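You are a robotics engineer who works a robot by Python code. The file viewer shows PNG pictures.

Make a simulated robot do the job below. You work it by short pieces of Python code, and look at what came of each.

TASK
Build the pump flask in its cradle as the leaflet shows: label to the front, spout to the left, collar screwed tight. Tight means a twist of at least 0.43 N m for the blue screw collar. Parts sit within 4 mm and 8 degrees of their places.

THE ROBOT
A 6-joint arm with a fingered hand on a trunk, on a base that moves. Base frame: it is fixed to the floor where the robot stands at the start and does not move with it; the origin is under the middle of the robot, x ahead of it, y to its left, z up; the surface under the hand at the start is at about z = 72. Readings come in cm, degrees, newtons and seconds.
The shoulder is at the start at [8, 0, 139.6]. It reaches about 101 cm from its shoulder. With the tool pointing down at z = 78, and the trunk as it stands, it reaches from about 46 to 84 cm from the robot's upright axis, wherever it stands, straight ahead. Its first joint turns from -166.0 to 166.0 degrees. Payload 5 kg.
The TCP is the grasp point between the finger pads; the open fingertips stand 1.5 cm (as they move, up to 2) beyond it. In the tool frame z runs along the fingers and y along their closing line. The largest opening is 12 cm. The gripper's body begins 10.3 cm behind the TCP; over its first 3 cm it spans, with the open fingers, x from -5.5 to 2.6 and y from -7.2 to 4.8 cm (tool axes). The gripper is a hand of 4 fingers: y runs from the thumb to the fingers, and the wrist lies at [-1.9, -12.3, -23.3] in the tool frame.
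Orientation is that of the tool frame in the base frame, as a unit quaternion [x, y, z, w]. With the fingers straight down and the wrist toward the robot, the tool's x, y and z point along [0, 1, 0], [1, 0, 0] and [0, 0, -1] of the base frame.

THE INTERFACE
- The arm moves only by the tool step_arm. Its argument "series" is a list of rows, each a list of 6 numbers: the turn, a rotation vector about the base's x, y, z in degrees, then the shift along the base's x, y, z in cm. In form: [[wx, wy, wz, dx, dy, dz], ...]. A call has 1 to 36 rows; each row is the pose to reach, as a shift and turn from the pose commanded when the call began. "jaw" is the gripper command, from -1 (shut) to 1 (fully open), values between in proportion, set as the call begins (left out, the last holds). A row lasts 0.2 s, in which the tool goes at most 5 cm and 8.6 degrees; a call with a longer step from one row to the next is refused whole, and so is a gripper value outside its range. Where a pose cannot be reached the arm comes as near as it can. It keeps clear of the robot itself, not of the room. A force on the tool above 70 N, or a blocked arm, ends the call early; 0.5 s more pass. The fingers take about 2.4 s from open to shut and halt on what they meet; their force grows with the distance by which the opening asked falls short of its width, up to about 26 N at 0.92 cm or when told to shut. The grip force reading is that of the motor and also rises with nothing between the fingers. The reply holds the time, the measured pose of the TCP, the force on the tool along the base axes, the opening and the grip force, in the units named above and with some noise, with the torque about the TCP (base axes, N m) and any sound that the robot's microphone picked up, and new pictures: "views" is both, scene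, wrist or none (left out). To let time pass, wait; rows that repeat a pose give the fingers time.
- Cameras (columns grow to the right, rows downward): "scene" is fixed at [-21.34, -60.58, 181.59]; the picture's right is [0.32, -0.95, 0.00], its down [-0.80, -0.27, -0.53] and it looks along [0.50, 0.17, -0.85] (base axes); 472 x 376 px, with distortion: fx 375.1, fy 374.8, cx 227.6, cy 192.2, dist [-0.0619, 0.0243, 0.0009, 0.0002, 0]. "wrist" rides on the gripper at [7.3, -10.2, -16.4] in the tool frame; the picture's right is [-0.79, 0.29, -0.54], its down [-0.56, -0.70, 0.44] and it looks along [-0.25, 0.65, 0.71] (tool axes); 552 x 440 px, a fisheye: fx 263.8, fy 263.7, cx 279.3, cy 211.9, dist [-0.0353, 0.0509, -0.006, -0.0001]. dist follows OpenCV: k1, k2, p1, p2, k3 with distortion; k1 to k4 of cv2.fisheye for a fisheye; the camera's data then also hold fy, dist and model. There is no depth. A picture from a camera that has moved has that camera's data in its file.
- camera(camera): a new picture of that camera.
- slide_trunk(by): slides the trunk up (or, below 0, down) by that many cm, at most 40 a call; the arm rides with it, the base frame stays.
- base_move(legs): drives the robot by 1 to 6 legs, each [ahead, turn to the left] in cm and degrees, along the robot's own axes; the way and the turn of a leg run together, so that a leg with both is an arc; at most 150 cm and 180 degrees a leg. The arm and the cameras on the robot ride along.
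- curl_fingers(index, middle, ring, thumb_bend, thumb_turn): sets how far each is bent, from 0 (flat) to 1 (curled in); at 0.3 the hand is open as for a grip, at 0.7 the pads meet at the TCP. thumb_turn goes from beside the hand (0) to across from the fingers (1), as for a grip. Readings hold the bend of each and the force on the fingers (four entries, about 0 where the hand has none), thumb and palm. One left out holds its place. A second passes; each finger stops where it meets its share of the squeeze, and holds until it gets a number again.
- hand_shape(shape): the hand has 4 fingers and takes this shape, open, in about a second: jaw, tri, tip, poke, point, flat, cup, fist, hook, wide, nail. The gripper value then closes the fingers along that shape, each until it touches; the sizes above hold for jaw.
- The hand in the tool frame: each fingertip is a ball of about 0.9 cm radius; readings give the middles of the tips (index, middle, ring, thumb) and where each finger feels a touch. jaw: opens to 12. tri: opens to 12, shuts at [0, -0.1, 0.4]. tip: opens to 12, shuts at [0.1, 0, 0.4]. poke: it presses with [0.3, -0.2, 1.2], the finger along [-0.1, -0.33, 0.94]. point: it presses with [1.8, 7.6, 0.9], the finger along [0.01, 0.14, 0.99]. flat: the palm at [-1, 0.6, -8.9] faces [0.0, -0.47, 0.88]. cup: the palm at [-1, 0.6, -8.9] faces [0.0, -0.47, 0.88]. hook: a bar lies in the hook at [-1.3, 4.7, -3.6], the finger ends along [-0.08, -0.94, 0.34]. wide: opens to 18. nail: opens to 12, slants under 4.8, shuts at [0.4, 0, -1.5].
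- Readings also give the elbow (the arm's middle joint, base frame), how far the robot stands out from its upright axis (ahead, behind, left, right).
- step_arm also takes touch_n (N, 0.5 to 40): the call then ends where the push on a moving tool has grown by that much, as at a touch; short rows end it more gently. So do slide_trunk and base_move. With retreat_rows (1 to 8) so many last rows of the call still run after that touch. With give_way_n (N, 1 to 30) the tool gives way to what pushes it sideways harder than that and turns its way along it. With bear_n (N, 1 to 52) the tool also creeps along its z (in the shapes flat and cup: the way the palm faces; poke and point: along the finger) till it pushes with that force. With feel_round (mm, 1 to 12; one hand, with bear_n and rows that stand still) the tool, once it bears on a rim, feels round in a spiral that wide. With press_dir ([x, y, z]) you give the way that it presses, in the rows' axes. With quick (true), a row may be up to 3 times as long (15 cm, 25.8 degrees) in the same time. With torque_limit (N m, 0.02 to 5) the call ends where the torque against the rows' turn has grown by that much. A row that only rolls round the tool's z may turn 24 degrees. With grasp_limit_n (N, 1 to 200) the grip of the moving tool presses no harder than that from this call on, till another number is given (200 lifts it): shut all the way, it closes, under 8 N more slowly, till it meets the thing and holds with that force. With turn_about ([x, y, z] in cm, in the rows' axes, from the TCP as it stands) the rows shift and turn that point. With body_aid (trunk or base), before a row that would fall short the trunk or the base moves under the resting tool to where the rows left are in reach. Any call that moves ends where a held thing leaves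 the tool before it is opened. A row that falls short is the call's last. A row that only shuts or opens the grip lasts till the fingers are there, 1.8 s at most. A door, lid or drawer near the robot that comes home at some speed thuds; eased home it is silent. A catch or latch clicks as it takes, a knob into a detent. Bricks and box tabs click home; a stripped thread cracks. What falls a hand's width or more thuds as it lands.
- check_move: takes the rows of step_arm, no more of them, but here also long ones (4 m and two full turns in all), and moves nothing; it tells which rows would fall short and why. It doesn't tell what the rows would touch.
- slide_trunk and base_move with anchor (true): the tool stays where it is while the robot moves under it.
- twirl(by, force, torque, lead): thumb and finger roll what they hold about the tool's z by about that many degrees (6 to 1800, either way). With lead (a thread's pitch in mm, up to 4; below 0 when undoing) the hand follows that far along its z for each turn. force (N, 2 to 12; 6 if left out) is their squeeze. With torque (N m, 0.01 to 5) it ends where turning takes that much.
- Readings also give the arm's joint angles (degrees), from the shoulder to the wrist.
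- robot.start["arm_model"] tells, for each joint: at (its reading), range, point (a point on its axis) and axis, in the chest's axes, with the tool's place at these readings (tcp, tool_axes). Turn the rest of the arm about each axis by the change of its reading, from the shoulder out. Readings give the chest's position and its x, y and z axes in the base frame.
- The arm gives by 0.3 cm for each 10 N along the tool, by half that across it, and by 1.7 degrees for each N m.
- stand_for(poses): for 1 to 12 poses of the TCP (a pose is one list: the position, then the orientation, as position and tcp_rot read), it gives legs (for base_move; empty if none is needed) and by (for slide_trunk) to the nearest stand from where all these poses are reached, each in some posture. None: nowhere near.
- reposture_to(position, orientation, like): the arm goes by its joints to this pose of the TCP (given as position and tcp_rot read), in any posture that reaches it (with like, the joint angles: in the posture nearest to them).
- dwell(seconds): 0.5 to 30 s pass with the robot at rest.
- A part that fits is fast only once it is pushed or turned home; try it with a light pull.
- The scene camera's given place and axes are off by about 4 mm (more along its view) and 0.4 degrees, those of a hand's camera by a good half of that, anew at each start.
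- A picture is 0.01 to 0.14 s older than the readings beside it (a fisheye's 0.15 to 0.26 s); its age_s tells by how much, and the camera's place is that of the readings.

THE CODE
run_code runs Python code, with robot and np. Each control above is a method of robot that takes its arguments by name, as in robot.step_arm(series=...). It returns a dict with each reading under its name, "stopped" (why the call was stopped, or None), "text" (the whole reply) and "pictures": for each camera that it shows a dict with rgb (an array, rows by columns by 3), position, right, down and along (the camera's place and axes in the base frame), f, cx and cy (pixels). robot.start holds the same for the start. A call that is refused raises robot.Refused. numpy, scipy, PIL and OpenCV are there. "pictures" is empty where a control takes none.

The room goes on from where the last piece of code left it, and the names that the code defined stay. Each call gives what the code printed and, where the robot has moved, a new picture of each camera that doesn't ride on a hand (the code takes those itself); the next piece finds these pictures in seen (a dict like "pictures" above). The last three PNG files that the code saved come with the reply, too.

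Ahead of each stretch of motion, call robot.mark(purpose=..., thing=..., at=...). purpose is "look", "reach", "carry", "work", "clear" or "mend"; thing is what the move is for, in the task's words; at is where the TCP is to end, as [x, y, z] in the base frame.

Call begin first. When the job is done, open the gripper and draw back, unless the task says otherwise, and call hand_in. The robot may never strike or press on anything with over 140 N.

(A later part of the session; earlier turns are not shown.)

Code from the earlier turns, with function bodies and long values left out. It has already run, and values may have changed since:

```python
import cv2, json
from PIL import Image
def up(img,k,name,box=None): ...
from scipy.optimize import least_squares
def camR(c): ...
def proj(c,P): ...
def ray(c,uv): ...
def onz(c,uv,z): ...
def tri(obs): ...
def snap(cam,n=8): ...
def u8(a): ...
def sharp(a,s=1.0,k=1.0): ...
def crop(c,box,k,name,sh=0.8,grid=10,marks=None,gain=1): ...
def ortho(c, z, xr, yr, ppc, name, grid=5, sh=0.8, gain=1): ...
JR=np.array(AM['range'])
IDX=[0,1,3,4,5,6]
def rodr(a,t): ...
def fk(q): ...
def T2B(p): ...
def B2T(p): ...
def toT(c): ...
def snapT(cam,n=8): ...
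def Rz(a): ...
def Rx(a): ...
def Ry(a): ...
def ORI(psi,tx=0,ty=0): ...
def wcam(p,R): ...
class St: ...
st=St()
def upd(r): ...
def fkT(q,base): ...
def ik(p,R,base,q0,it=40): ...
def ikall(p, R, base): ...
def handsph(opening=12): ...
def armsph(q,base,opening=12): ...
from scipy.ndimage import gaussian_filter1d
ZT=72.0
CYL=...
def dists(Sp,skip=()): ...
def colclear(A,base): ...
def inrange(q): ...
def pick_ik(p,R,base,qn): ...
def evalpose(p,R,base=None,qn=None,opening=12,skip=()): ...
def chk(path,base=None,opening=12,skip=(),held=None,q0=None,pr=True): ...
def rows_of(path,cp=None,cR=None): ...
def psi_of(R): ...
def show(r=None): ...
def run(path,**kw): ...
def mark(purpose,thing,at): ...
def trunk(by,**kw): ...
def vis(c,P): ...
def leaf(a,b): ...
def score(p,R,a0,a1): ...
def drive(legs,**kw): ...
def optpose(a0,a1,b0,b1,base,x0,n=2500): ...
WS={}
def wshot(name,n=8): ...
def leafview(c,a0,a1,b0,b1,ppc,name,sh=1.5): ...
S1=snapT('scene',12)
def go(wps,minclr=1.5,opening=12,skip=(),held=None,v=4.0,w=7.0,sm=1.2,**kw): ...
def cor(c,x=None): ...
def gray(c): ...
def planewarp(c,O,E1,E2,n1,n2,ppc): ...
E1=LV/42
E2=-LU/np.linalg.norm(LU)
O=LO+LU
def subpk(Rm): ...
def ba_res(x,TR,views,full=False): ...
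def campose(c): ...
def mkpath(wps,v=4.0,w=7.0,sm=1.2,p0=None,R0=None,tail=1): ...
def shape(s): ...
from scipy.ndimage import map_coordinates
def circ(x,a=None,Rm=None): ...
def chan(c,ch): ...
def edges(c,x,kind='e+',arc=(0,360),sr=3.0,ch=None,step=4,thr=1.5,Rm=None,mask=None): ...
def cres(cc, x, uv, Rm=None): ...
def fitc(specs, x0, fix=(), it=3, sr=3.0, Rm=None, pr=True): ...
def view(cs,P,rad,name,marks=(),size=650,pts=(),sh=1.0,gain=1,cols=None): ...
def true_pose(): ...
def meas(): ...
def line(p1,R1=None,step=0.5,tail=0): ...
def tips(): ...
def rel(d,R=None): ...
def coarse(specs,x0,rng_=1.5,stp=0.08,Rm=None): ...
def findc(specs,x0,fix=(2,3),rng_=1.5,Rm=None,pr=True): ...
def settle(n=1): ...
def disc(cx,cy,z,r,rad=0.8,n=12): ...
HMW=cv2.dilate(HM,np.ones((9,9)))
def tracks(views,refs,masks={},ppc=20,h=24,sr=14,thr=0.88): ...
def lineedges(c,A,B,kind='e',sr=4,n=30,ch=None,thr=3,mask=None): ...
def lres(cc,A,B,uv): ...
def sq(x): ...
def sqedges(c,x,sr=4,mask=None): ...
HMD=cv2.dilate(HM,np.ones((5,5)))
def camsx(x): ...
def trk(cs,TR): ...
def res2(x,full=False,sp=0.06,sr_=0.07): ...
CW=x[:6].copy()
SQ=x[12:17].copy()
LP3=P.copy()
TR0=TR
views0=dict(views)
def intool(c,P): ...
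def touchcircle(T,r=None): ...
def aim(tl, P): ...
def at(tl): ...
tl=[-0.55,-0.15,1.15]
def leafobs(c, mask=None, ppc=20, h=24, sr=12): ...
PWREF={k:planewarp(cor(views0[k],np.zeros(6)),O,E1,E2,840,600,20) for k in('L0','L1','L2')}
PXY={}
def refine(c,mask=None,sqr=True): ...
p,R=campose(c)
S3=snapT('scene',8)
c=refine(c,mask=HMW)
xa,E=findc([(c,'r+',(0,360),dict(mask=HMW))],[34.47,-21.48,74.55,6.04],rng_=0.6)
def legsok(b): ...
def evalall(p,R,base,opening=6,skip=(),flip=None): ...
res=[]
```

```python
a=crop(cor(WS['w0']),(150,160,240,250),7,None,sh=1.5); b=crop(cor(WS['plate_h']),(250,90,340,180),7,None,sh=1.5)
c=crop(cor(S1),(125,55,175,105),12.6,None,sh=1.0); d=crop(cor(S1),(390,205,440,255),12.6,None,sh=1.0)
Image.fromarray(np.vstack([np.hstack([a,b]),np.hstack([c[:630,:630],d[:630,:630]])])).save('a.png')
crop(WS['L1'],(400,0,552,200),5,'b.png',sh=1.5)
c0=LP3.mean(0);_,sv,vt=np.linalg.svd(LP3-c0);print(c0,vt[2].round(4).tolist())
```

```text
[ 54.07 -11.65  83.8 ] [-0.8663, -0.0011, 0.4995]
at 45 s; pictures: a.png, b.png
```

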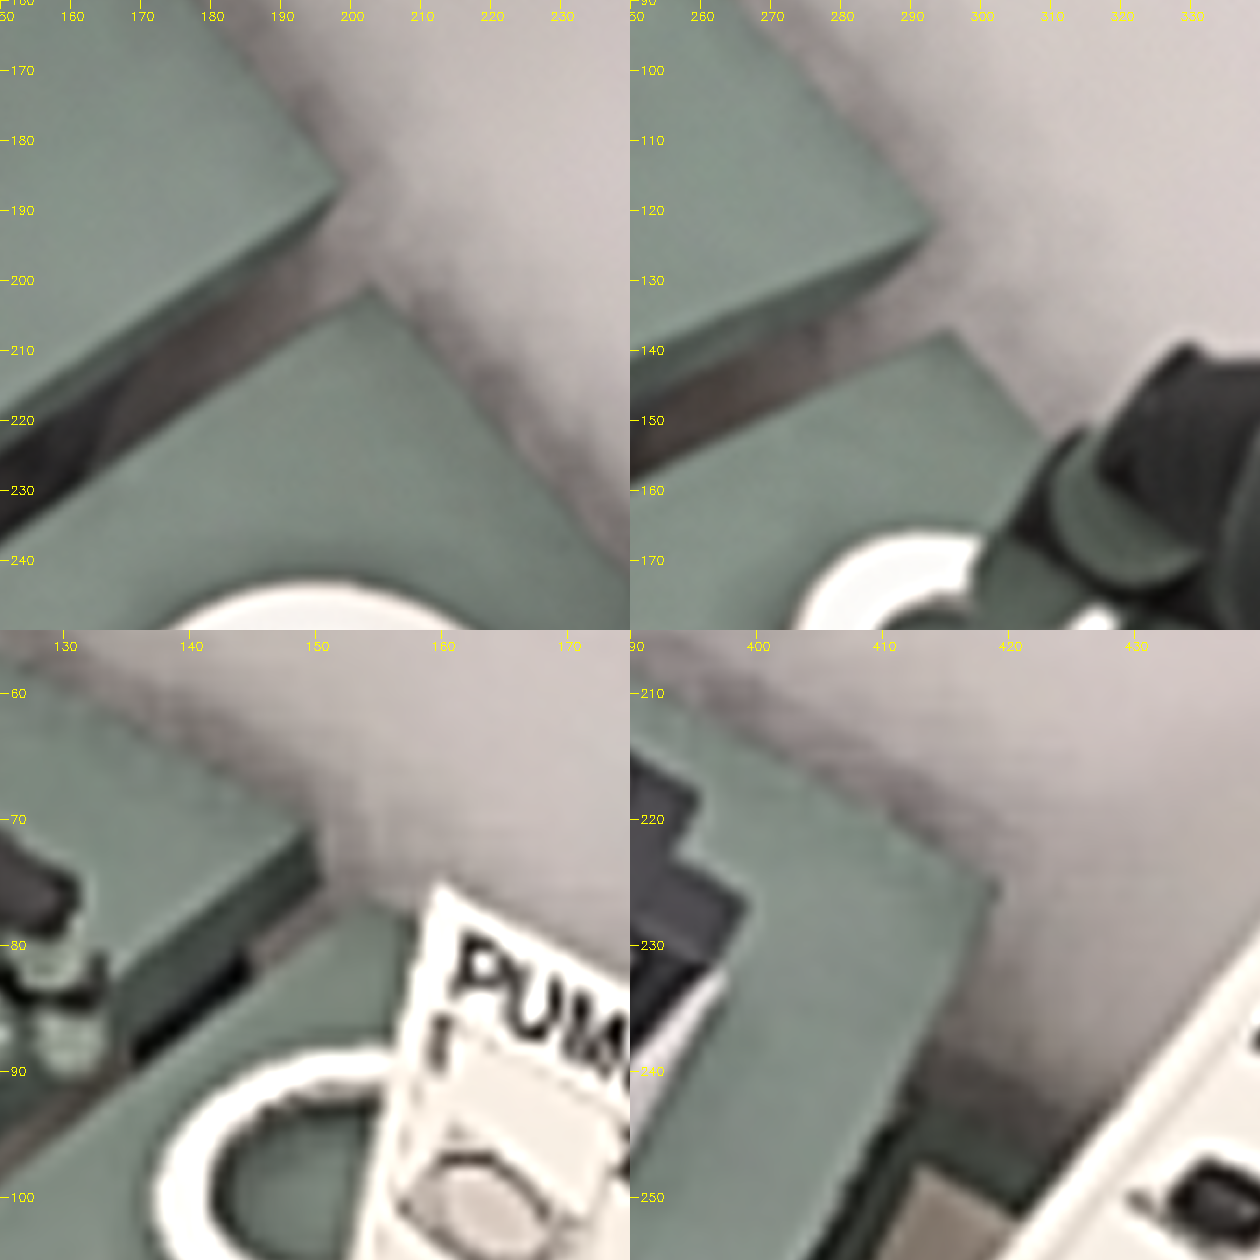

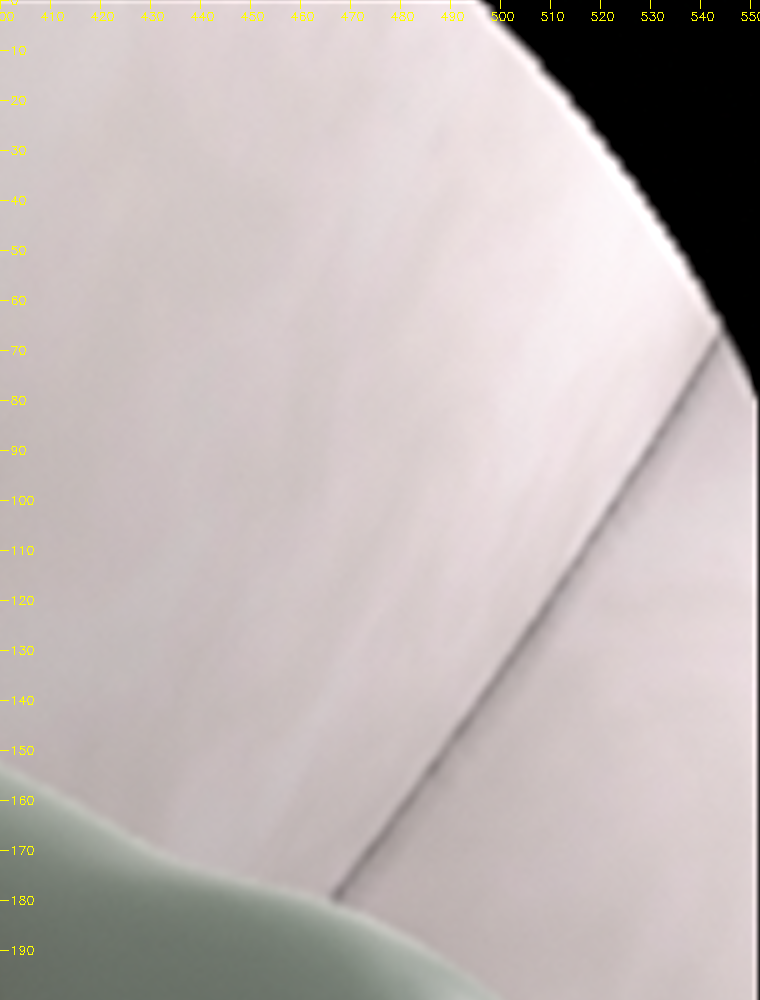

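```python
print(tri([(cor(WS['w0']),(199,186.3)),(cor(WS['plate_h']),(293.5,122.3)),(cor(S1),(150,70.3))]))
print(tri([(cor(WS['w0']),(203,200.7)),(cor(WS['plate_h']),(295.5,136.7))]), onz(cor(S1),(419.3,225.3),72))
print(tri([(cor(WS['w0']),(378.5,400.5)),(cor(S1),(159.8,75.0))]), tri([(cor(WS['L1']),(318,88.5)),(cor(S1),(266.7,133.5))]))
def wallimg(c,u,vr,zr,ppc=4):
    v,z=np.meshgrid(np.arange(vr[1],vr[0],-1/ppc),np.arange(zr[1],zr[0],-1/ppc)); P=np.stack([v*0+u,v,z],-1); cc=cor(c)
    uv=proj(cc,P).astype(np.float32); g=np.log(cv2.remap(cv2.GaussianBlur(gray(c),(0,0),0.7),uv[...,0],uv[...,1],cv2.INTER_LINEAR)+1)
    m=vis(cc,P.reshape(-1,3)).reshape(v.shape) if c['model']=='fisheye' else (uv[...,1]>3)
    m=m&(g>np.log(150)); m=cv2.erode(m.astype(np.uint8),np.ones((7,7))).astype(np.float32)
    B=lambda s:cv2.GaussianBlur(g*m,(0,0),s)/(cv2.GaussianBlur(m,(0,0),s)+1e-6)
    return (B(2)-B(9))*m,cv2.erode(m,np.ones((25,25)),borderValue=0)>0
for a,b,vr,zr in((WS['w0'],WS['plate_h'],(0,50),(78,110)),(WS['w0'],WS['w1'],(0,50),(78,110)),(WS['L1'],WS['L2b'],(-110,-45),(95,125)),(WS['w0'],S1,(-30,40),(78,112))):
    o=[]
    for u in np.arange(78,92,1.0):
        A,ma=wallimg(a,u,vr,zr);B,mb=wallimg(b,u,vr,zr);m=ma&mb
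        o.append(round(float(np.corrcoef(A[m],B[m])[0,1]),2) if m.sum()>50 else None)
    print(m.sum(),o)
```

```text
(array([81.75, 40.91, 73.38]), [0.39, 0.6, 0.21])
(array([81.25, 38.57, 71.94]), [0.18, 0.18]) [ 81.28 -81.39  72.  ]
(array([62.66, 12.29, 98.44]), [0.31, 0.08]) (array([ 62.74, -29.8 ,  98.69]), [0.56, 0.26])
4259 [-0.08, 0.04, 0.2, 0.31, 0.45, 0.55, 0.57, 0.51, 0.43, 0.33, 0.21, 0.08, -0.06, -0.18]
5325 [0.1, 0.21, 0.18, 0.1, 0.17, 0.22, 0.26, 0.28, 0.3, 0.33, 0.36, 0.38, 0.37, 0.35]
15222 [0.56, 0.66, 0.74, 0.77, 0.72, 0.62, 0.54, 0.44, 0.33, 0.25, 0.18, 0.14, 0.1, 0.08]
594 [0.2, 0.42, 0.14, 0.08, 0.32, 0.55, 0.28, 0.11, 0.17, 0.16, 0.12, 0.17, -0.03, -0.28]
at 45 s; pictures: none, as the robot has not moved
```

```python
def dists(Sp,skip=()):
    P=Sp[:,:3];r=Sp[:,3];D={}
    D['table']=np.hypot(np.maximum(17.3-P[:,0],0),np.maximum(P[:,2]-ZT,0))-r
    D['wall']=82.0-P[:,0]-r
    a=np.array([47.3,72]);b=np.array([62.7,98.7]);ab=b-a;Q=P[:,[0,2]]
    t=np.clip((Q-a)@ab/(ab@ab),0,1);d2=np.linalg.norm(Q-a-t[:,None]*ab,axis=1)
    dv=np.maximum(np.maximum(P[:,1]-12.4,-29.9-P[:,1]),0);D['leaflet']=np.hypot(d2,dv)-r-0.3
    box=lambda lo,hi:np.linalg.norm(np.maximum(np.maximum(np.array(lo)-P,P-np.array(hi)),0),axis=1)-r
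    D['leafbase']=np.minimum(box([47.5,-29.9,70],[66.8,12.4,72.6]),box([50,-22,70],[65.5,4.5,76]))
    for k,(u,v,rr,zt) in CYL.items():
        D[k]=np.hypot(np.maximum(np.hypot(P[:,0]-u,P[:,1]-v)-rr,0),np.maximum(P[:,2]-zt,0))-r
    return {k:float(v.min()) for k,v in D.items() if k not in skip}
def armsph(q,base,opening=12):
    p,R,pts,ax=fkT(q,base); sh,el,f0,wr=pts[1],pts[2],pts[3],pts[4]; L=[]
    for t in np.linspace(0.1,1,7): L.append(np.r_[sh+(el-sh)*t,8-2*t])
    for s_ in(-3.5,3.5): L.append(np.r_[el+ax[2]*s_,5.5])
    for t in np.linspace(-0.3,1,14): L.append(np.r_[f0+(wr-f0)*t,5.0 if t<0.05 else 4.5-0.6*t])
    for s_ in(-2.2,2.2): L.append(np.r_[wr+ax[4]*s_,3.6])
    H=handsph(opening); H[:,:3]=H[:,:3]@R.T+p
    return np.array(L),H
CYL.update(jacket=[49.8,-59.6,6.8,90.2],liner=[67.3,-52.6,6.0,92],neck=[67.3,-52.6,3.2,96],spring=[70.3,-33.5,1.7,77],valve=[76.2,-39.3,1.1,74.3],tube=[67.5,-62.6,1.2,94.5])
PAD=np.array([76.3,-22.5,73.3])
res=[]
for s_ in(36,40,44,48,52):
  for hd in(-50,-55):
    b=np.array([-20.1+s_*np.cos(np.radians(hd)),-6.65+s_*np.sin(np.radians(hd)),hd,139.5])
    for z in(130,139.5,145):
      b[3]=z
      for psi in(65,75,85,95):
       for ty in(-10,-5,0):
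        for e in evalall(PAD,ORI(psi,-4,ty),b,opening=6.5):
            if e['q'][3]>30 and e['q'][5]<-20: res.append((min(e['arm'],e['hand']+0.5),b.round(1).tolist(),round(legsok(b),1),psi,ty,e))
res.sort(key=lambda r:-r[0])
for r in res[:16]: print(r)
```

```text
(1.9, [5.6, -37.3, -50.0, 130.0], np.float64(8.1), 95, -10, {'q': array([ -56.,   46.,    0.,   35.,   42.,  -75., -101.]), 'arm': 2.7, 'ak': 'wall', 'hand': 1.4, 'hk': 'wall', 'col': 7.5, 'jm': 33})
(1.9, [8.2, -40.4, -50.0, 130.0], np.float64(4.3), 95, -10, {'q': array([-59.,  40.,   0.,  47.,  41., -77., -95.]), 'arm': 2.7, 'ak': 'wall', 'hand': 1.4, 'hk': 'wall', 'col': 7.2, 'jm': 38})
(1.9, [10.8, -43.4, -50.0, 130.0], np.float64(0.5), 95, -10, {'q': array([-62.,  36.,   0.,  55.,  40., -78., -90.]), 'arm': 2.6, 'ak': 'wall', 'hand': 1.4, 'hk': 'wall', 'col': 6.9, 'jm': 37})
(1.9, [7.4, -46.0, -55.0, 130.0], np.float64(-0.6), 95, -10, {'q': array([-69.,  47.,   0.,  33.,  42., -69., -96.]), 'arm': 2.7, 'ak': 'wall', 'hand': 1.4, 'hk': 'wall', 'col': 6.8, 'jm': 31})
(1.9, [13.3, -46.5, -50.0, 130.0], np.float64(-3.2), 95, -10, {'q': array([-66.,  32.,   0.,  61.,  39., -77., -86.]), 'arm': 2.5, 'ak': 'wall', 'hand': 1.4, 'hk': 'wall', 'col': 6.7, 'jm': 38})
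(1.9, [13.3, -46.5, -50.0, 139.5], np.float64(-3.2), 95, -10, {'q': array([ -66.,   38.,    0.,   35.,   44.,  -62., -100.]), 'arm': 2.7, 'ak': 'wall', 'hand': 1.4, 'hk': 'wall', 'col': 6.8, 'jm': 33})
(1.9, [9.7, -49.2, -55.0, 130.0], np.float64(-4.5), 95, -10, {'q': array([-73.,  43.,   0.,  41.,  41., -70., -90.]), 'arm': 2.6, 'ak': 'wall', 'hand': 1.4, 'hk': 'wall', 'col': 6.6, 'jm': 39})
(1.2, [3.0, -34.2, -50.0, 130.0], np.float64(11.9), 85, -10, {'q': array([-54.,  46.,   0.,  36.,  42., -70., -95.]), 'arm': 2.5, 'ak': 'leaflet', 'hand': 0.7, 'hk': 'wall', 'col': 7.6, 'jm': 34})
(1.2, [5.6, -37.3, -50.0, 130.0], np.float64(8.1), 85, -10, {'q': array([-57.,  39.,   0.,  48.,  40., -72., -89.]), 'arm': 3.1, 'ak': 'leaflet', 'hand': 0.7, 'hk': 'wall', 'col': 7.3, 'jm': 43})
(1.2, [5.6, -37.3, -50.0, 130.0], np.float64(8.1), 85, -5, {'q': array([-56.,  45.,   0.,  38.,  41., -73., -89.]), 'arm': 3.1, 'ak': 'wall', 'hand': 0.7, 'hk': 'wall', 'col': 7.4, 'jm': 36})
(1.2, [8.2, -40.4, -50.0, 130.0], np.float64(4.3), 85, -10, {'q': array([-60.,  35.,   0.,  56.,  39., -73., -84.]), 'arm': 3.7, 'ak': 'leaflet', 'hand': 0.7, 'hk': 'wall', 'col': 7.0, 'jm': 42})
(1.2, [8.2, -40.4, -50.0, 130.0], np.float64(4.3), 85, -5, {'q': array([-59.,  39.,   0.,  49.,  40., -75., -83.]), 'arm': 3.1, 'ak': 'wall', 'hand': 0.7, 'hk': 'wall', 'col': 7.2, 'jm': 40})
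(1.2, [5.1, -42.7, -55.0, 130.0], np.float64(3.3), 85, -10, {'q': array([-67.,  45.,   0.,  38.,  40., -66., -88.]), 'arm': 3.9, 'ak': 'leaflet', 'hand': 0.7, 'hk': 'wall', 'col': 6.9, 'jm': 36})
(1.2, [10.8, -43.4, -50.0, 130.0], np.float64(0.5), 85, -10, {'q': array([-63.,  31.,   0.,  63.,  37., -73., -79.]), 'arm': 4.4, 'ak': 'leaflet', 'hand': 0.7, 'hk': 'wall', 'col': 6.8, 'jm': 42})
(1.2, [10.8, -43.4, -50.0, 130.0], np.float64(0.5), 85, -5, {'q': array([-63.,  35.,   0.,  56.,  39., -76., -79.]), 'arm': 3.0, 'ak': 'wall', 'hand': 0.7, 'hk': 'wall', 'col': 6.9, 'jm': 39})
(1.2, [10.8, -43.4, -50.0, 139.5], np.float64(0.5), 85, -10, {'q': array([-63.,  36.,   0.,  38.,  43., -58., -93.]), 'arm': 4.0, 'ak': 'leaflet', 'hand': 0.7, 'hk': 'wall', 'col': 6.9, 'jm': 36})
at 45 s; pictures: none, as the robot has not moved
```

```python
mark('reach','black pad',PAD)
shape('tri')
p1=np.array([54,-29,104.]);R1=ORI(30)
def simdrive(legs,p,R,anchor=True,base=None,opening=8,held=None,skip=(),q0=None):
    b=np.array(st.base if base is None else base,float); q=st.q.copy() if q0 is None else q0; w={}; col=99; bad=0; lg=99; mj=0
    pl=(np.asarray(p)-[b[0],b[1],0])@Rz(b[2]); Rl=Rz(b[2]).T@R
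    for d,t in legs:
        n=int(max(abs(d)/2,abs(t)/4))+1
        for i in range(n):
            h=np.radians(b[2]+t/n/2); b[0]+=d/n*np.cos(h); b[1]+=d/n*np.sin(h); b[2]+=t/n; lg=min(lg,legsok(b))
            if not anchor: p=Rz(b[2])@pl+[b[0],b[1],0]; R=Rz(b[2])@Rl
            qn=pick_ik(p,R,b,q)
            if qn is None or not inrange(qn): bad+=1; continue
            mj=max(mj,abs(qn-q).max()); q=qn; A,H=armsph(q,b,opening); col=min(col,colclear(A,b)); G=[('arm',A),('hand',H)]
            if held is not None:
                X=np.array(held,float).copy(); X[:,:3]=X[:,:3]@R.T+p; G.append(('held',X))
            for nm,X in G:
                for k,dd in dists(X,skip).items(): w[(nm,k)]=min(w.get((nm,k),99),round(dd,1))
    print('end',b.round(1),'tcp',np.round(p,1),'psi',round(psi_of(R)),'bad',bad,'col',round(col,1),'legs',round(lg,1),'mj',round(mj),'q',q.round(0),sorted(w.items(),key=lambda x:x[1])[:4]); return b,q,p,R
path=mkpath([([40,-23,96],ORI(5)),(p1,R1)]); e=chk(path)
b,q,_,_=simdrive([[0,-68.3],[44,0]],p1,R1,q0=e['q'])
b[3]=130
for bz in(139.5,130):
    b[3]=bz
    chk(mkpath([([66,-28,104],ORI(60,-2,-3)),([75,-26,101],ORI(88,-4,-5)),([75.8,-25,90],ORI(88,-4,-5)),(PAD+[-0.3,0,6],ORI(88,-4,-7))],p0=p1,R0=R1),base=b,q0=q,opening=7)
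```

```text
t46.0 p [ 33.74 -21.04  84.08] psi -12.0 z [0.033, -0.014, -0.999] F [-0.13 -0.88  0.2 ] M [-0.01  0.01 -0.03] w 11.64 g 0.1 ff [0.1, 0.0, 0.0, 0.0, 0.1, 0.0] stop: None | {}
[[1.05, 6.79, 0.43], [-1.27, 6.96, 0.46], [-3.39, -0.81, -5.85], [0.12, -7.06, 0.22]] [0.31, 0.3, 0.92, 0.15, 0.97]
rows 13 bad [] col 6.0 maxdq 8.7 qend [ 48.  49.   0.  67.  32. -95. -51.] 
   [(('hand', 'leaflet'), (3.4, 9)), (('hand', 'flask'), (8.6, 0)), (('hand', 'table'), (11.3, 0)), (('hand', 'leafbase'), (11.5, 0)), (('hand', 'head'), (12.0, 0))]
end [  8.3 -40.3 -50.  139.5] tcp [ 54. -29. 104.] psi 30 bad 0 col 6.1 legs 4.3 mj 5 q [ -67.   11.    0.  138.    8. -112.   -7.] [(('hand', 'leaflet'), 4.3), (('arm', 'shoulder'), 17.2), (('arm', 'jacket'), 17.8), (('arm', 'shbr'), 18.3)]
rows 19 bad [] col 6.2 maxdq 8.1 qend [-59.  40.   0.  42.  41. -71. -91.] 
   [(('hand', 'wall'), (1.2, 15)), (('arm', 'wall'), (2.9, 12)), (('hand', 'leaflet'), (3.5, 15)), (('arm', 'leaflet'), (5.1, 18)), (('hand', 'table'), (5.8, 17))]
rows 19 bad [0, 1, 2, 3, 4, 5, 6] col 6.5 maxdq 17.9 qend [-59.  37.   0.  62.  39. -84. -79.] 
   [(('hand', 'wall'), (1.2, 15)), (('arm', 'wall'), (2.6, 12)), (('hand', 'leaflet'), (3.5, 15)), (('arm', 'leaflet'), (3.9, 17)), (('hand', 'table'), (5.8, 17))]
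at 46 s; pictures: scene
```

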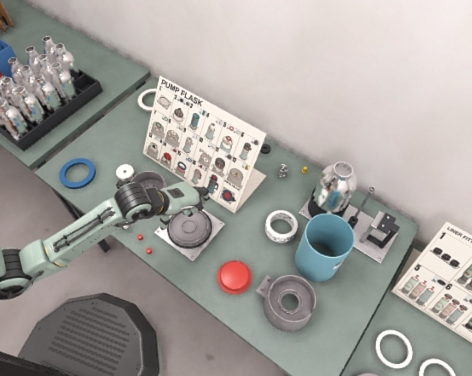

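```python
p1=np.array([56,-31,103.5]);R1=ORI(35)
wp=[([40,-24,96],ORI(8)),(p1,R1)]
e=chk(mkpath(wp),opening=7); simdrive([[0,-68.3],[44.5,0]],p1,R1,q0=e['q'])
go(wp,opening=9,jaw=0.15)
wshot('over1')
drive([[0,-68.3],[44.5,0]],anchor=True); print(st.q)
c=wshot('over2'); crop(c,(0,0,552,440),2.4,'a.png',grid=20)
```

```text
rows 13 bad [] col 6.0 maxdq 10.9 qend [ 49.  56.   0.  53.  33. -91. -60.] 
   [(('hand', 'leaflet'), (3.4, 10)), (('hand', 'flask'), (8.7, 0)), (('hand', 'table'), (11.4, 0)), (('hand', 'head'), (11.7, 0)), (('hand', 'leafbase'), (13.3, 0))]
end [  8.6 -40.7 -50.  139.5] tcp [ 56.  -31.  103.5] psi 35 bad 0 col 6.3 legs 3.8 mj 6 q [ -62.   12.    0.  135.   15. -111.  -13.] [(('hand', 'leaflet'), 3.3), (('arm', 'jacket'), 16.5), (('arm', 'shoulder'), 16.9), (('hand', 'wall'), 17.7)]
rows 13 bad [] col 6.0 maxdq 10.9 qend [ 49.  56.   0.  53.  33. -91. -60.] 
   [(('hand', 'leaflet'), (2.8, 9)), (('hand', 'flask'), (8.6, 0)), (('hand', 'table'), (11.3, 0)), (('hand', 'head'), (11.8, 0)), (('hand', 'leafbase'), (12.5, 0))]
t48.9 p [ 55.95 -30.98 103.57] psi 35.0 z [0.001, 0.008, -1.0] F [ 0.13  0.25 -0.2 ] M [ 0.02  0.01 -0.02] w 6.86 g 0.0 ff [0.0, 0.0, 0.0, 0.0, 0.0, 0.0] stop: None | {}
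t68.1 p [ 56.74 -31.98 103.44] psi 34.8 z [-0.001, 0.004, -1.0] F [-0.38  0.19  0.1 ] M [-0.02 -0.03 -0.04] w 6.86 g 0.0 ff [0.0, 0.0, 0.0, 0.0, 0.0, 0.0] stop: None | {}
base [  9.86 -41.06 -49.4  139.54]
[ -60.6   11.1    0.   135.9   15.2 -111.6  -13.4]
at 68 s; pictures: scene, a.png
```

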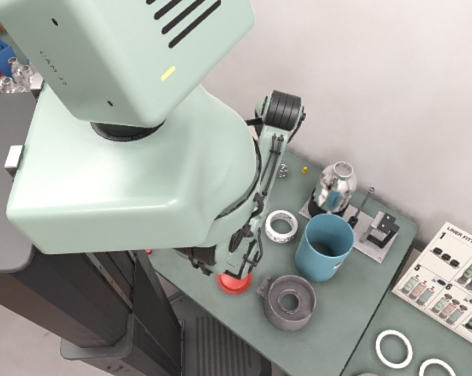

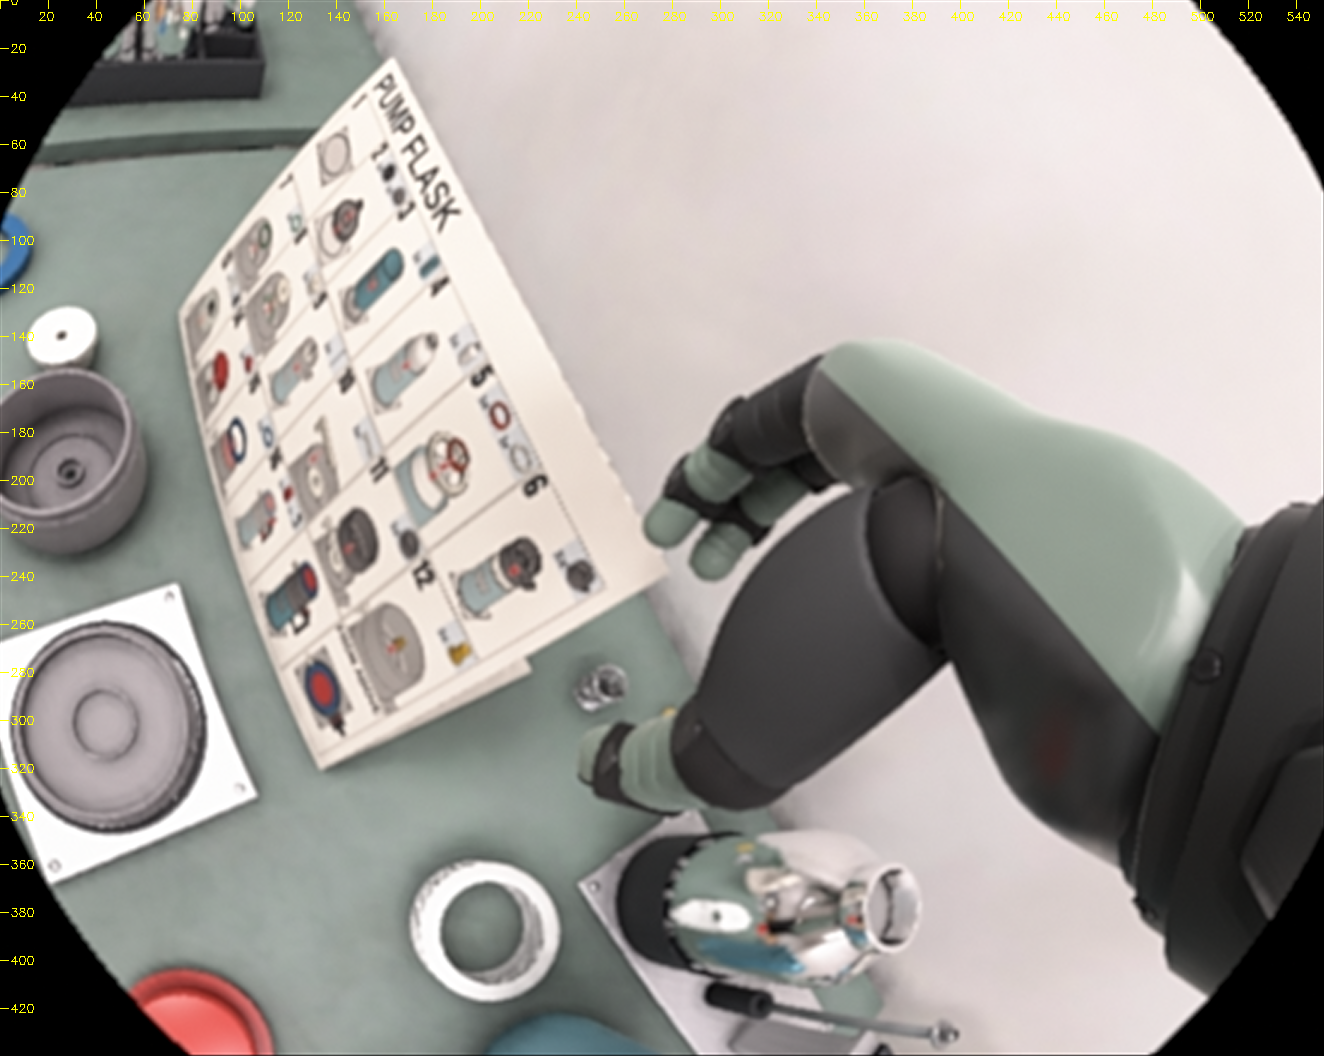

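```python
c=refine(WS['over1']); c=refine(WS['over2'])
wp=[([66,-29,104],ORI(60,-2,-3)),([74.5,-26.5,101],ORI(88,-4,-5)),([75,-25.5,91],ORI(88,-4,-5)),(PAD+[-1,-1,9],ORI(88,-4,-6))]
chk(mkpath(wp),opening=7)
print(evalall(PAD,ORI(88,-4,-6),st.base,7))
```

```text
refine n 0 [30, 29, 7, 28] shift [ 0.13 -0.06  0.05] rot [ 0.03 -0.09  0.01] rms 0.35
refine n 8 [30, 27, 0, 25] shift [ 0.07 -0.11  0.07] rot [ 0.09 -0.08 -0.06] rms 0.42
rows 17 bad [] col 6.3 maxdq 7.7 qend [-59.  34.   0.  57.  40. -79. -84.] 
   [(('hand', 'wall'), (1.9, 14)), (('hand', 'leaflet'), (3.2, 1)), (('arm', 'wall'), (3.5, 11)), (('arm', 'leaflet'), (6.5, 15)), (('hand', 'spring'), (6.5, 16))]
[]
at 68 s; pictures: none, as the robot has not moved
```

```python
R=ORI(88,-4,-6)
wp=[([66,-29,104],ORI(60,-2,-3)),([74.5,-26.5,101],ORI(88,-4,-5)),(PAD+[-1.1,-2,16],R)]
go(wp,opening=7,v=3.2,w=6)
b=st.base.copy(); b[3]-=8; print(evalall(st.p-[0,0,8],R,b,7),evalall(PAD,R,b,7))
wshot('pad_h0')
trunk(-8); settle()
c=wshot('pad_h'); crop(c,(0,0,552,440),2.4,'a.png',grid=20); crop(WS['pad_h0'],(0,0,552,440),2.4,'b.png',grid=20)
```

```text
rows 18 bad [] col 6.3 maxdq 6.5 qend [-58.  34.   0.  69.  39. -89. -77.] 
   [(('hand', 'wall'), (2.0, 15)), (('hand', 'leaflet'), (3.2, 1)), (('arm', 'wall'), (3.6, 13)), (('arm', 'leaflet'), (10.0, 17)), (('hand', 'spring'), (11.8, 16))]
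t71.9 p [ 75.32 -24.43  89.16] psi 87.8 z [0.102, 0.068, -0.992] F [ 0.27 -1.49  0.8 ] M [ 0.01  0.   -0.01] w 6.86 g 0.0 ff [0.0, 0.0, 0.0, 0.0, 0.0, 0.0] stop: None | {}
[{'q': array([-58.,  34.,   0.,  69.,  39., -88., -77.]), 'arm': 3.5, 'ak': 'wall', 'hand': 1.9, 'hk': 'wall', 'col': 7.1, 'jm': 27}, {'q': array([ -58.,   34.,    0.,   69., -141.,   88.,  103.]), 'arm': 3.5, 'ak': 'wall', 'hand': 1.9, 'hk': 'wall', 'col': 7.1, 'jm': 23}] [{'q': array([-60.,  37.,   0.,  51.,  40., -75., -86.]), 'arm': 2.8, 'ak': 'wall', 'hand': 0.9, 'hk': 'wall', 'col': 7.1, 'jm': 40}, {'q': array([ -60.,   37.,    0.,   51., -140.,   75.,   94.]), 'arm': 2.8, 'ak': 'wall', 'hand': 0.9, 'hk': 'wall', 'col': 7.1, 'jm': 24}]
t73.4 p [ 75.24 -24.48  81.3 ] psi 87.8 z [0.102, 0.066, -0.993] F [-0.32 -0.63  0.3 ] M [-0.05  0.02 -0.03] w 6.86 g 0.0 ff [0.1, 0.1, 0.1, 0.0, 0.0, 0.1] stop: None | {}
[  9.81 -41.01 -49.4  131.53]
at 74 s; pictures: scene, a.png, b.png
```

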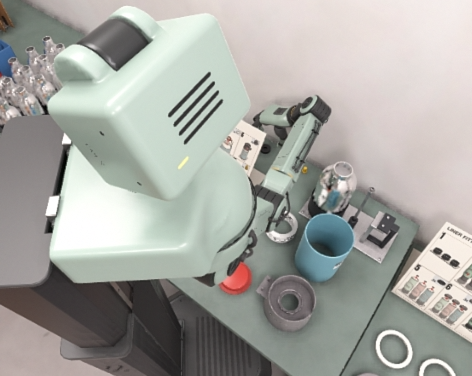

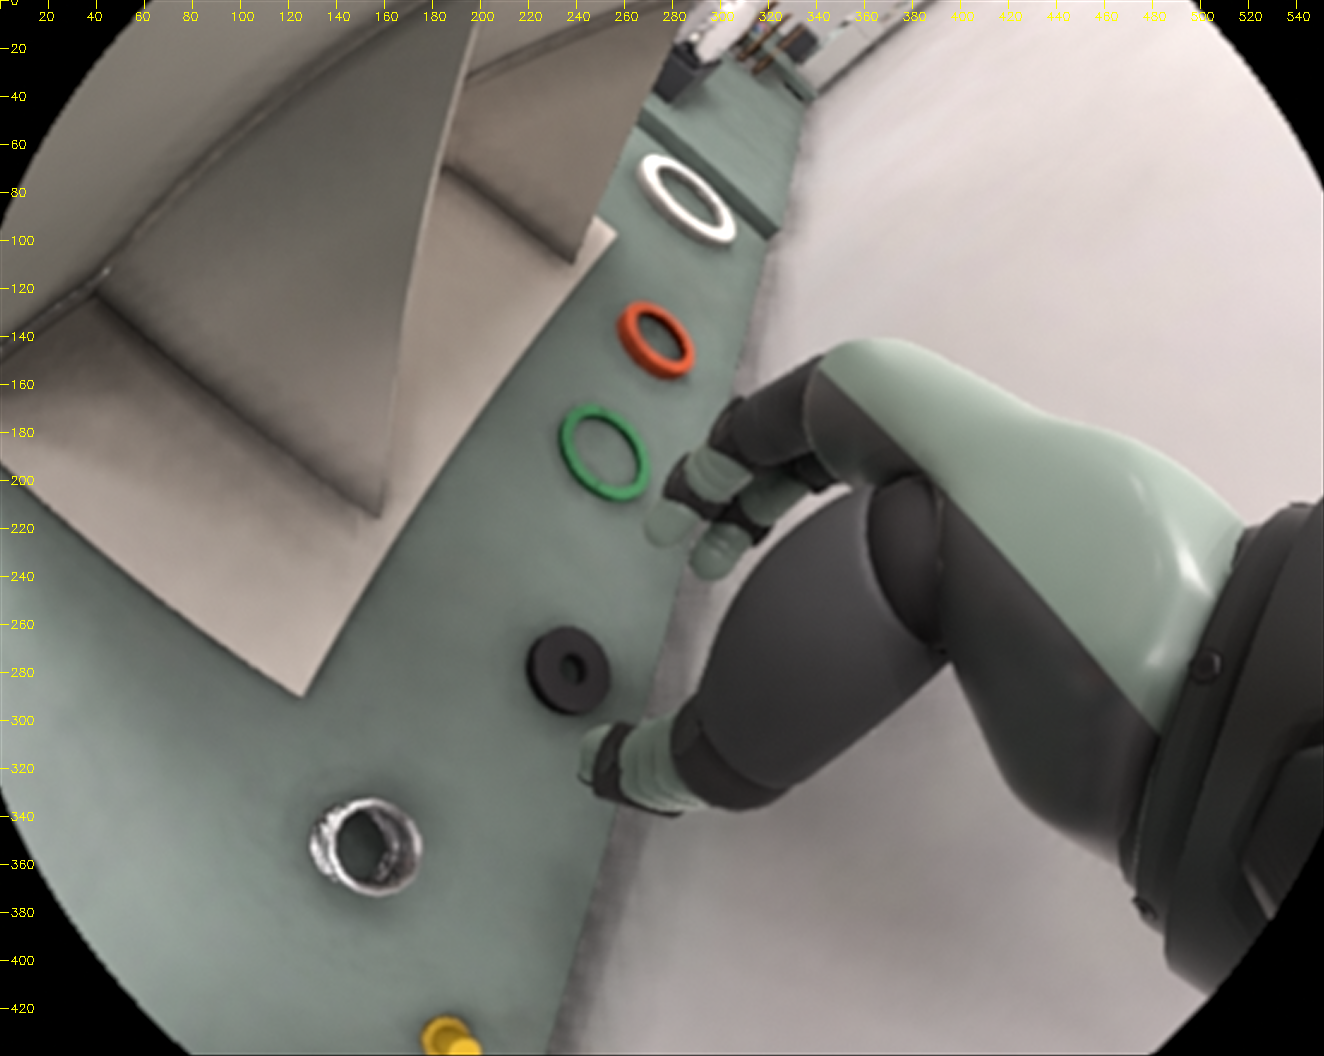

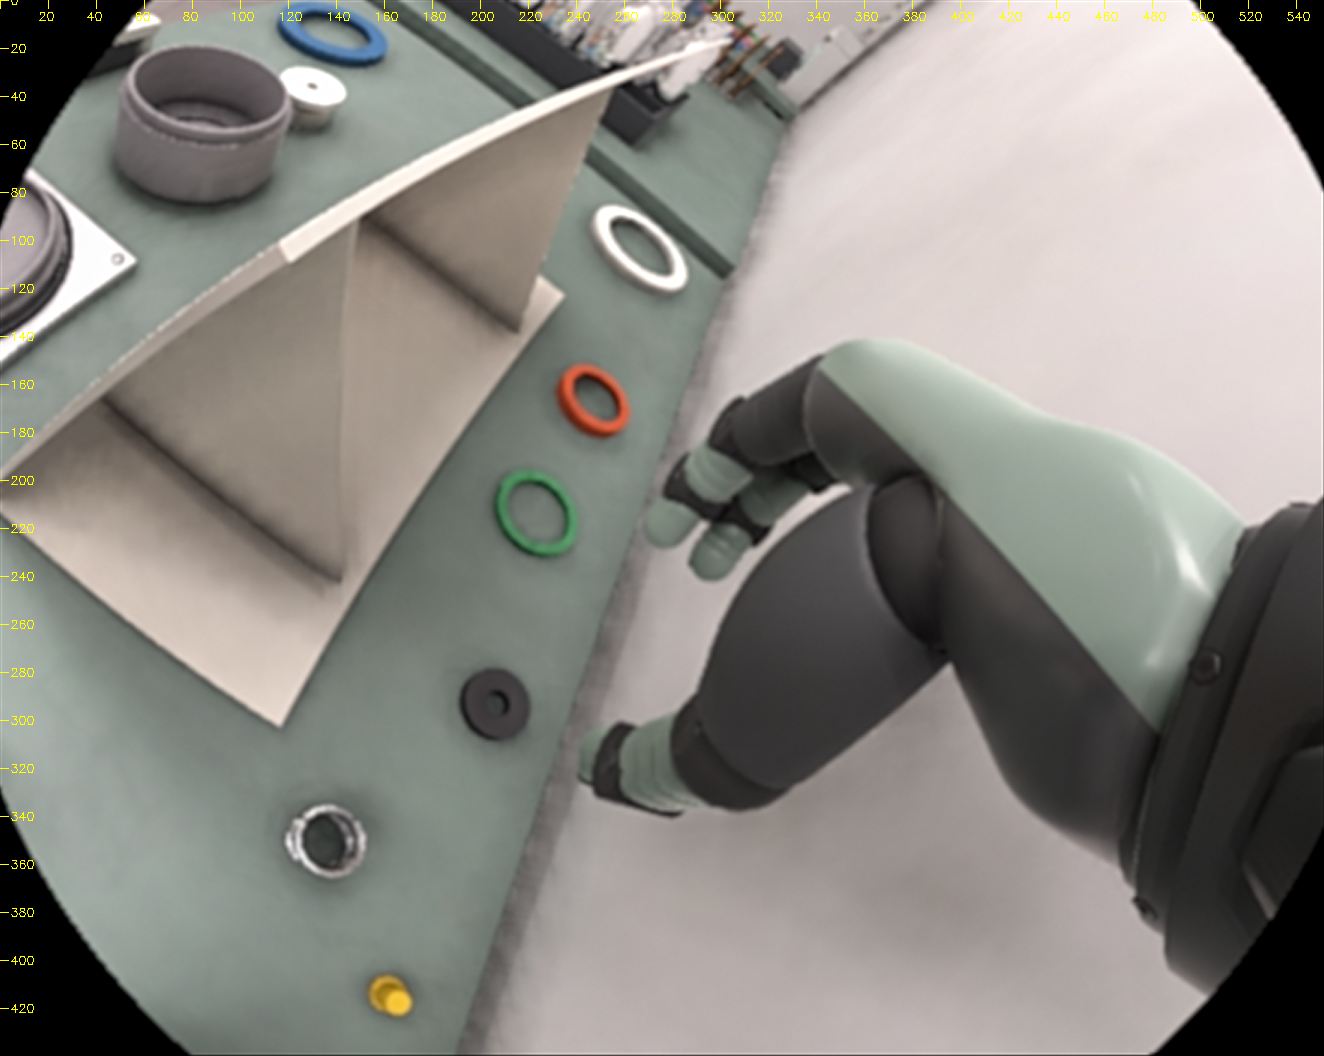

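```python
def hull(cc,x,Rm=None,n=72):
    # x=[u,v,z0,z1,r]; outline of a cylinder; returns points and outward normals
    a=np.arange(n)*360/n; ax=np.array([0,0,1.]) if Rm is None else Rm[:,2]; c0=np.array([x[0],x[1],x[2]])
    Q=np.r_[proj(cc,circ(np.r_[c0,x[4]],a,Rm)),proj(cc,circ(np.r_[c0+ax*(x[3]-x[2]),x[4]],a,Rm))]
    return Q[cv2.convexHull(Q.astype(np.float32),returnPoints=False)[:,0]]
def polyd(H,uv):
    A=H;B=np.roll(H,-1,0);T=B-A;L=np.linalg.norm(T,axis=1);T=T/L[:,None];N=np.stack([T[:,1],-T[:,0]],-1);N*=np.sign(((A-H.mean(0))*N).sum(1))[:,None]
    return ((uv[:,None]-A[None])*N[None]).sum(-1).max(1)
def prof(G,p,nn,kind,sr,thr):
    s=np.arange(-sr-2,sr+2.01,0.125); tt=np.array([-nn[1],nn[0]])
    if not(3<p[0]<G.shape[1]-4 and 3<p[1]<G.shape[0]-4): return None
    pts=p+s[:,None,None]*nn+np.array([-1,0,1.])[None,:,None]*tt*0.6
    x0,y0=max(int(p[0]-sr-8),0),max(int(p[1]-sr-8),0); sub=G[y0:int(p[1]+sr+9),x0:int(p[0]+sr+9)]
    pr=map_coordinates(sub,[pts[...,1]-y0,pts[...,0]-x0],order=3,mode='nearest').mean(1)
    f=gaussian_filter1d(pr,4,order=1)*8; f=abs(f) if len(kind)==1 else (f if kind[1]=='+' else -f)
    i=np.argmax(np.where(abs(s)<=sr,f,-1e9))
    return p+s[i]*nn if f[i]>thr and f[i]>=f[i-1] and f[i]>=f[i+1] else None
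def hulledges(c,x,kind,sr,ch=None,thr=2,mask=None,Rm=None,sel=None):
    H=hull(cor(c),x,Rm); H2=np.r_[H,H[:1]]; d=np.r_[0,np.cumsum(np.linalg.norm(np.diff(H2,axis=0),axis=1))]; s=np.linspace(0,d[-1],max(24,min(100,int(d[-1]/1.5))),endpoint=False)
    f=lambda s:np.stack([np.interp(s%d[-1],d,H2[:,k]) for k in(0,1)],-1); P=f(s);T=f(s+1)-f(s-1);T/=np.linalg.norm(T,axis=1)[:,None];N=np.stack([T[:,1],-T[:,0]],-1);N*=np.sign(((P-H.mean(0))*N).sum(1))[:,None]
    G=chan(c,ch); out=[]
    for p,n in zip(P,N):
        if mask is not None and 0<=p[0]<mask.shape[1] and 0<=p[1]<mask.shape[0] and mask[int(p[1]),int(p[0])]: continue
        if sel is not None and not sel(p,n): continue
        e=prof(G,p,n,kind,sr,thr)
        if e is not None: out.append(e)
    return np.array(out).reshape(-1,2)
def fitcyl(specs,x0,fix=(2,),sr=4,it=3,Rm=None):
    x=np.array(x0,float); fr=[i for i in range(5) if i not in fix]
    for k in range(it):
        E=[(sp[0],hulledges(sp[0],x,sp[1],sr if k==0 else max(1.5,sr/2),Rm=Rm,**(sp[2] if len(sp)>2 else {}))) for sp in specs]
        def f(y):
            z=x.copy();z[fr]=y; return np.concatenate([polyd(hull(cor(c),z,Rm),uv) for c,uv in E])
        x[fr]=least_squares(f,x[fr],loss='cauchy',f_scale=0.3,diff_step=None).x
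    print('cyl',x.round(3).tolist(),[(len(uv),round(float(np.median(abs(polyd(hull(cor(c),x,Rm),uv)))),2) if len(uv) else None) for c,uv in E]); return x,E
def cylm(x,Rm=None):
    ax=np.array([0,0,1.]) if Rm is None else Rm[:,2]; c0=np.array(x[:3],float)
    return [circ(np.r_[c0,x[4]],np.arange(0,360,6),Rm),circ(np.r_[c0+ax*(x[3]-x[2]),x[4]],np.arange(0,360,6),Rm)]
A,B=WS['pad_h0'],WS['pad_h']
print(onz(cor(B),(237.5,278),73.2),onz(cor(B),(252,188),72.4),onz(cor(B),(273,141.5),72.7))
xpad,E=fitcyl([(A,'e+'),(B,'e+')],[76.5,-22.7,72,73.2,1.85],sr=5)
fitcyl([(A,'e+')],xpad,fix=(2,3,4));fitcyl([(B,'e+')],xpad,fix=(2,3,4));fitcyl([(S3,'e+',dict(sel=lambda p,n:n[0]>-0.6))],xpad,fix=(2,3,4),sr=2)
OR=dict(ch=[1,-1,0]);GR=dict(ch=[-1,1,0])
xor,E2_=fitcyl([(A,'e-',OR),(B,'e-',OR),(WS['w0'],'e-',OR)],[74.2,2.9,72,73.2,3.1],sr=4)
xgr,E3_=fitcyl([(A,'e-',GR),(B,'e-',GR),(WS['w0'],'e-',GR)],[74.2,-8.9,72,72.4,3.0],sr=4)
view([A,B],xpad[:3],3.5,'a.png',marks=cylm(xpad),pts=E,size=600,gain=1.6)
for u in np.arange(81.5,85.1,0.5):
    a,ma=wallimg(A,u,(-45,0),(76,110),8);b,mb=wallimg(B,u,(-45,0),(76,110),8);m=ma&mb; print(u,m.sum(),round(float(np.corrcoef(a[m],b[m])[0,1]),2),end=' | ')
```

```text
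[ 75.92 -22.87  73.2 ] [73.6  -9.67 72.4 ] [73.31  2.38 72.7 ]
cyl [76.666, -22.155, 72.0, 71.134, 2.086] [(63, 0.59), (76, 0.14)]
cyl [76.774, -22.103, 72.0, 71.134, 2.086] [(63, 0.12)]
cyl [76.645, -22.165, 72.0, 71.134, 2.086] [(76, 0.12)]
cyl [77.133, -22.141, 72.0, 71.134, 2.086] [(18, 0.01)]
cyl [73.665, 2.961, 72.0, 73.305, 2.993] [(61, 0.16), (63, 1.23), (63, 0.34)]
cyl [73.794, -9.297, 72.0, 72.397, 2.993] [(71, 1.02), (79, 0.23), (51, 0.86)]
81.5 4530 0.5 | 82.0 4401 0.55 | 82.5 4258 0.56 | 83.0 4090 0.41 | 83.5 3899 0.14 | 84.0 3709 -0.08 | 84.5 3521 -0.07 | 85.0 3314 -0.07 |
at 74 s; pictures: a.png
```

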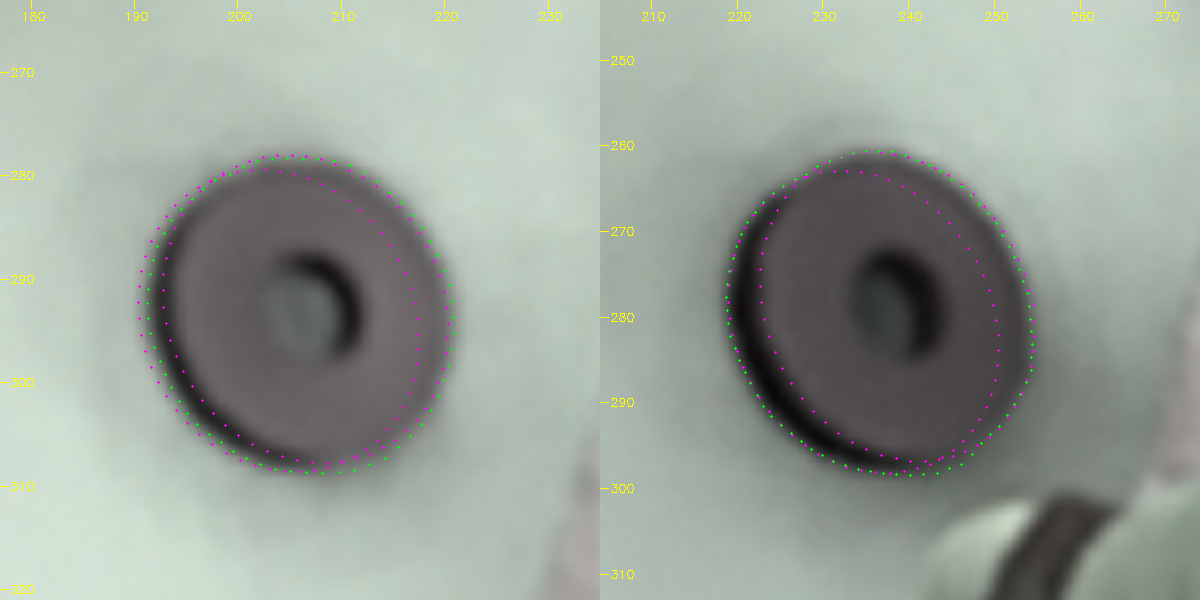

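```python
for c in(A,B): xpad,E=fitcyl([(c,'e+')],[76.15,-22.6,72,72.9,2.0],sr=4)
fitcyl([(S3,'e+',dict(sel=lambda p,n:n[0]>-0.6))],xpad,fix=(2,3,4),sr=2)
for c in(A,B,WS['w0']): xor,_=fitcyl([(c,'e-',OR)],[73.5,2.6,72,73.2,3.0],sr=4)
for c in(A,B,WS['w0']): xgr,_=fitcyl([(c,'e-',GR)],[73.7,-9.4,72,72.5,3.0],sr=4)
view([B],xpad[:3],3.5,'a.png',marks=cylm(xpad),pts=E,size=600,gain=1.6)
view([A,B],[73.6,-3.3,72.5],9,'b.png',size=700,sh=1.5)
view([A,B],[73,-36,73.5],6.5,'c.png',size=700,sh=1.5)
```

```text
cyl [76.53, -22.408, 72.0, 72.652, 2.068] [(63, 0.12)]
cyl [76.287, -22.607, 72.0, 72.776, 2.026] [(76, 0.12)]
cyl [76.566, -22.495, 72.0, 72.776, 2.026] [(18, 0.12)]
cyl [73.644, 3.125, 72.0, 73.143, 3.086] [(62, 0.12)]
cyl [73.412, 2.678, 72.0, 73.223, 3.026] [(65, 0.13)]
cyl [73.945, 2.742, 72.0, 72.769, 3.147] [(64, 0.02)]
cyl [73.963, -9.034, 72.0, 72.26, 3.063] [(72, 0.06)]
cyl [73.78, -9.235, 72.0, 72.265, 3.044] [(79, 0.12)]
cyl [74.064, -9.496, 72.0, 72.39, 3.057] [(52, 0.01)]
at 74 s; pictures: a.png, b.png, c.png
```

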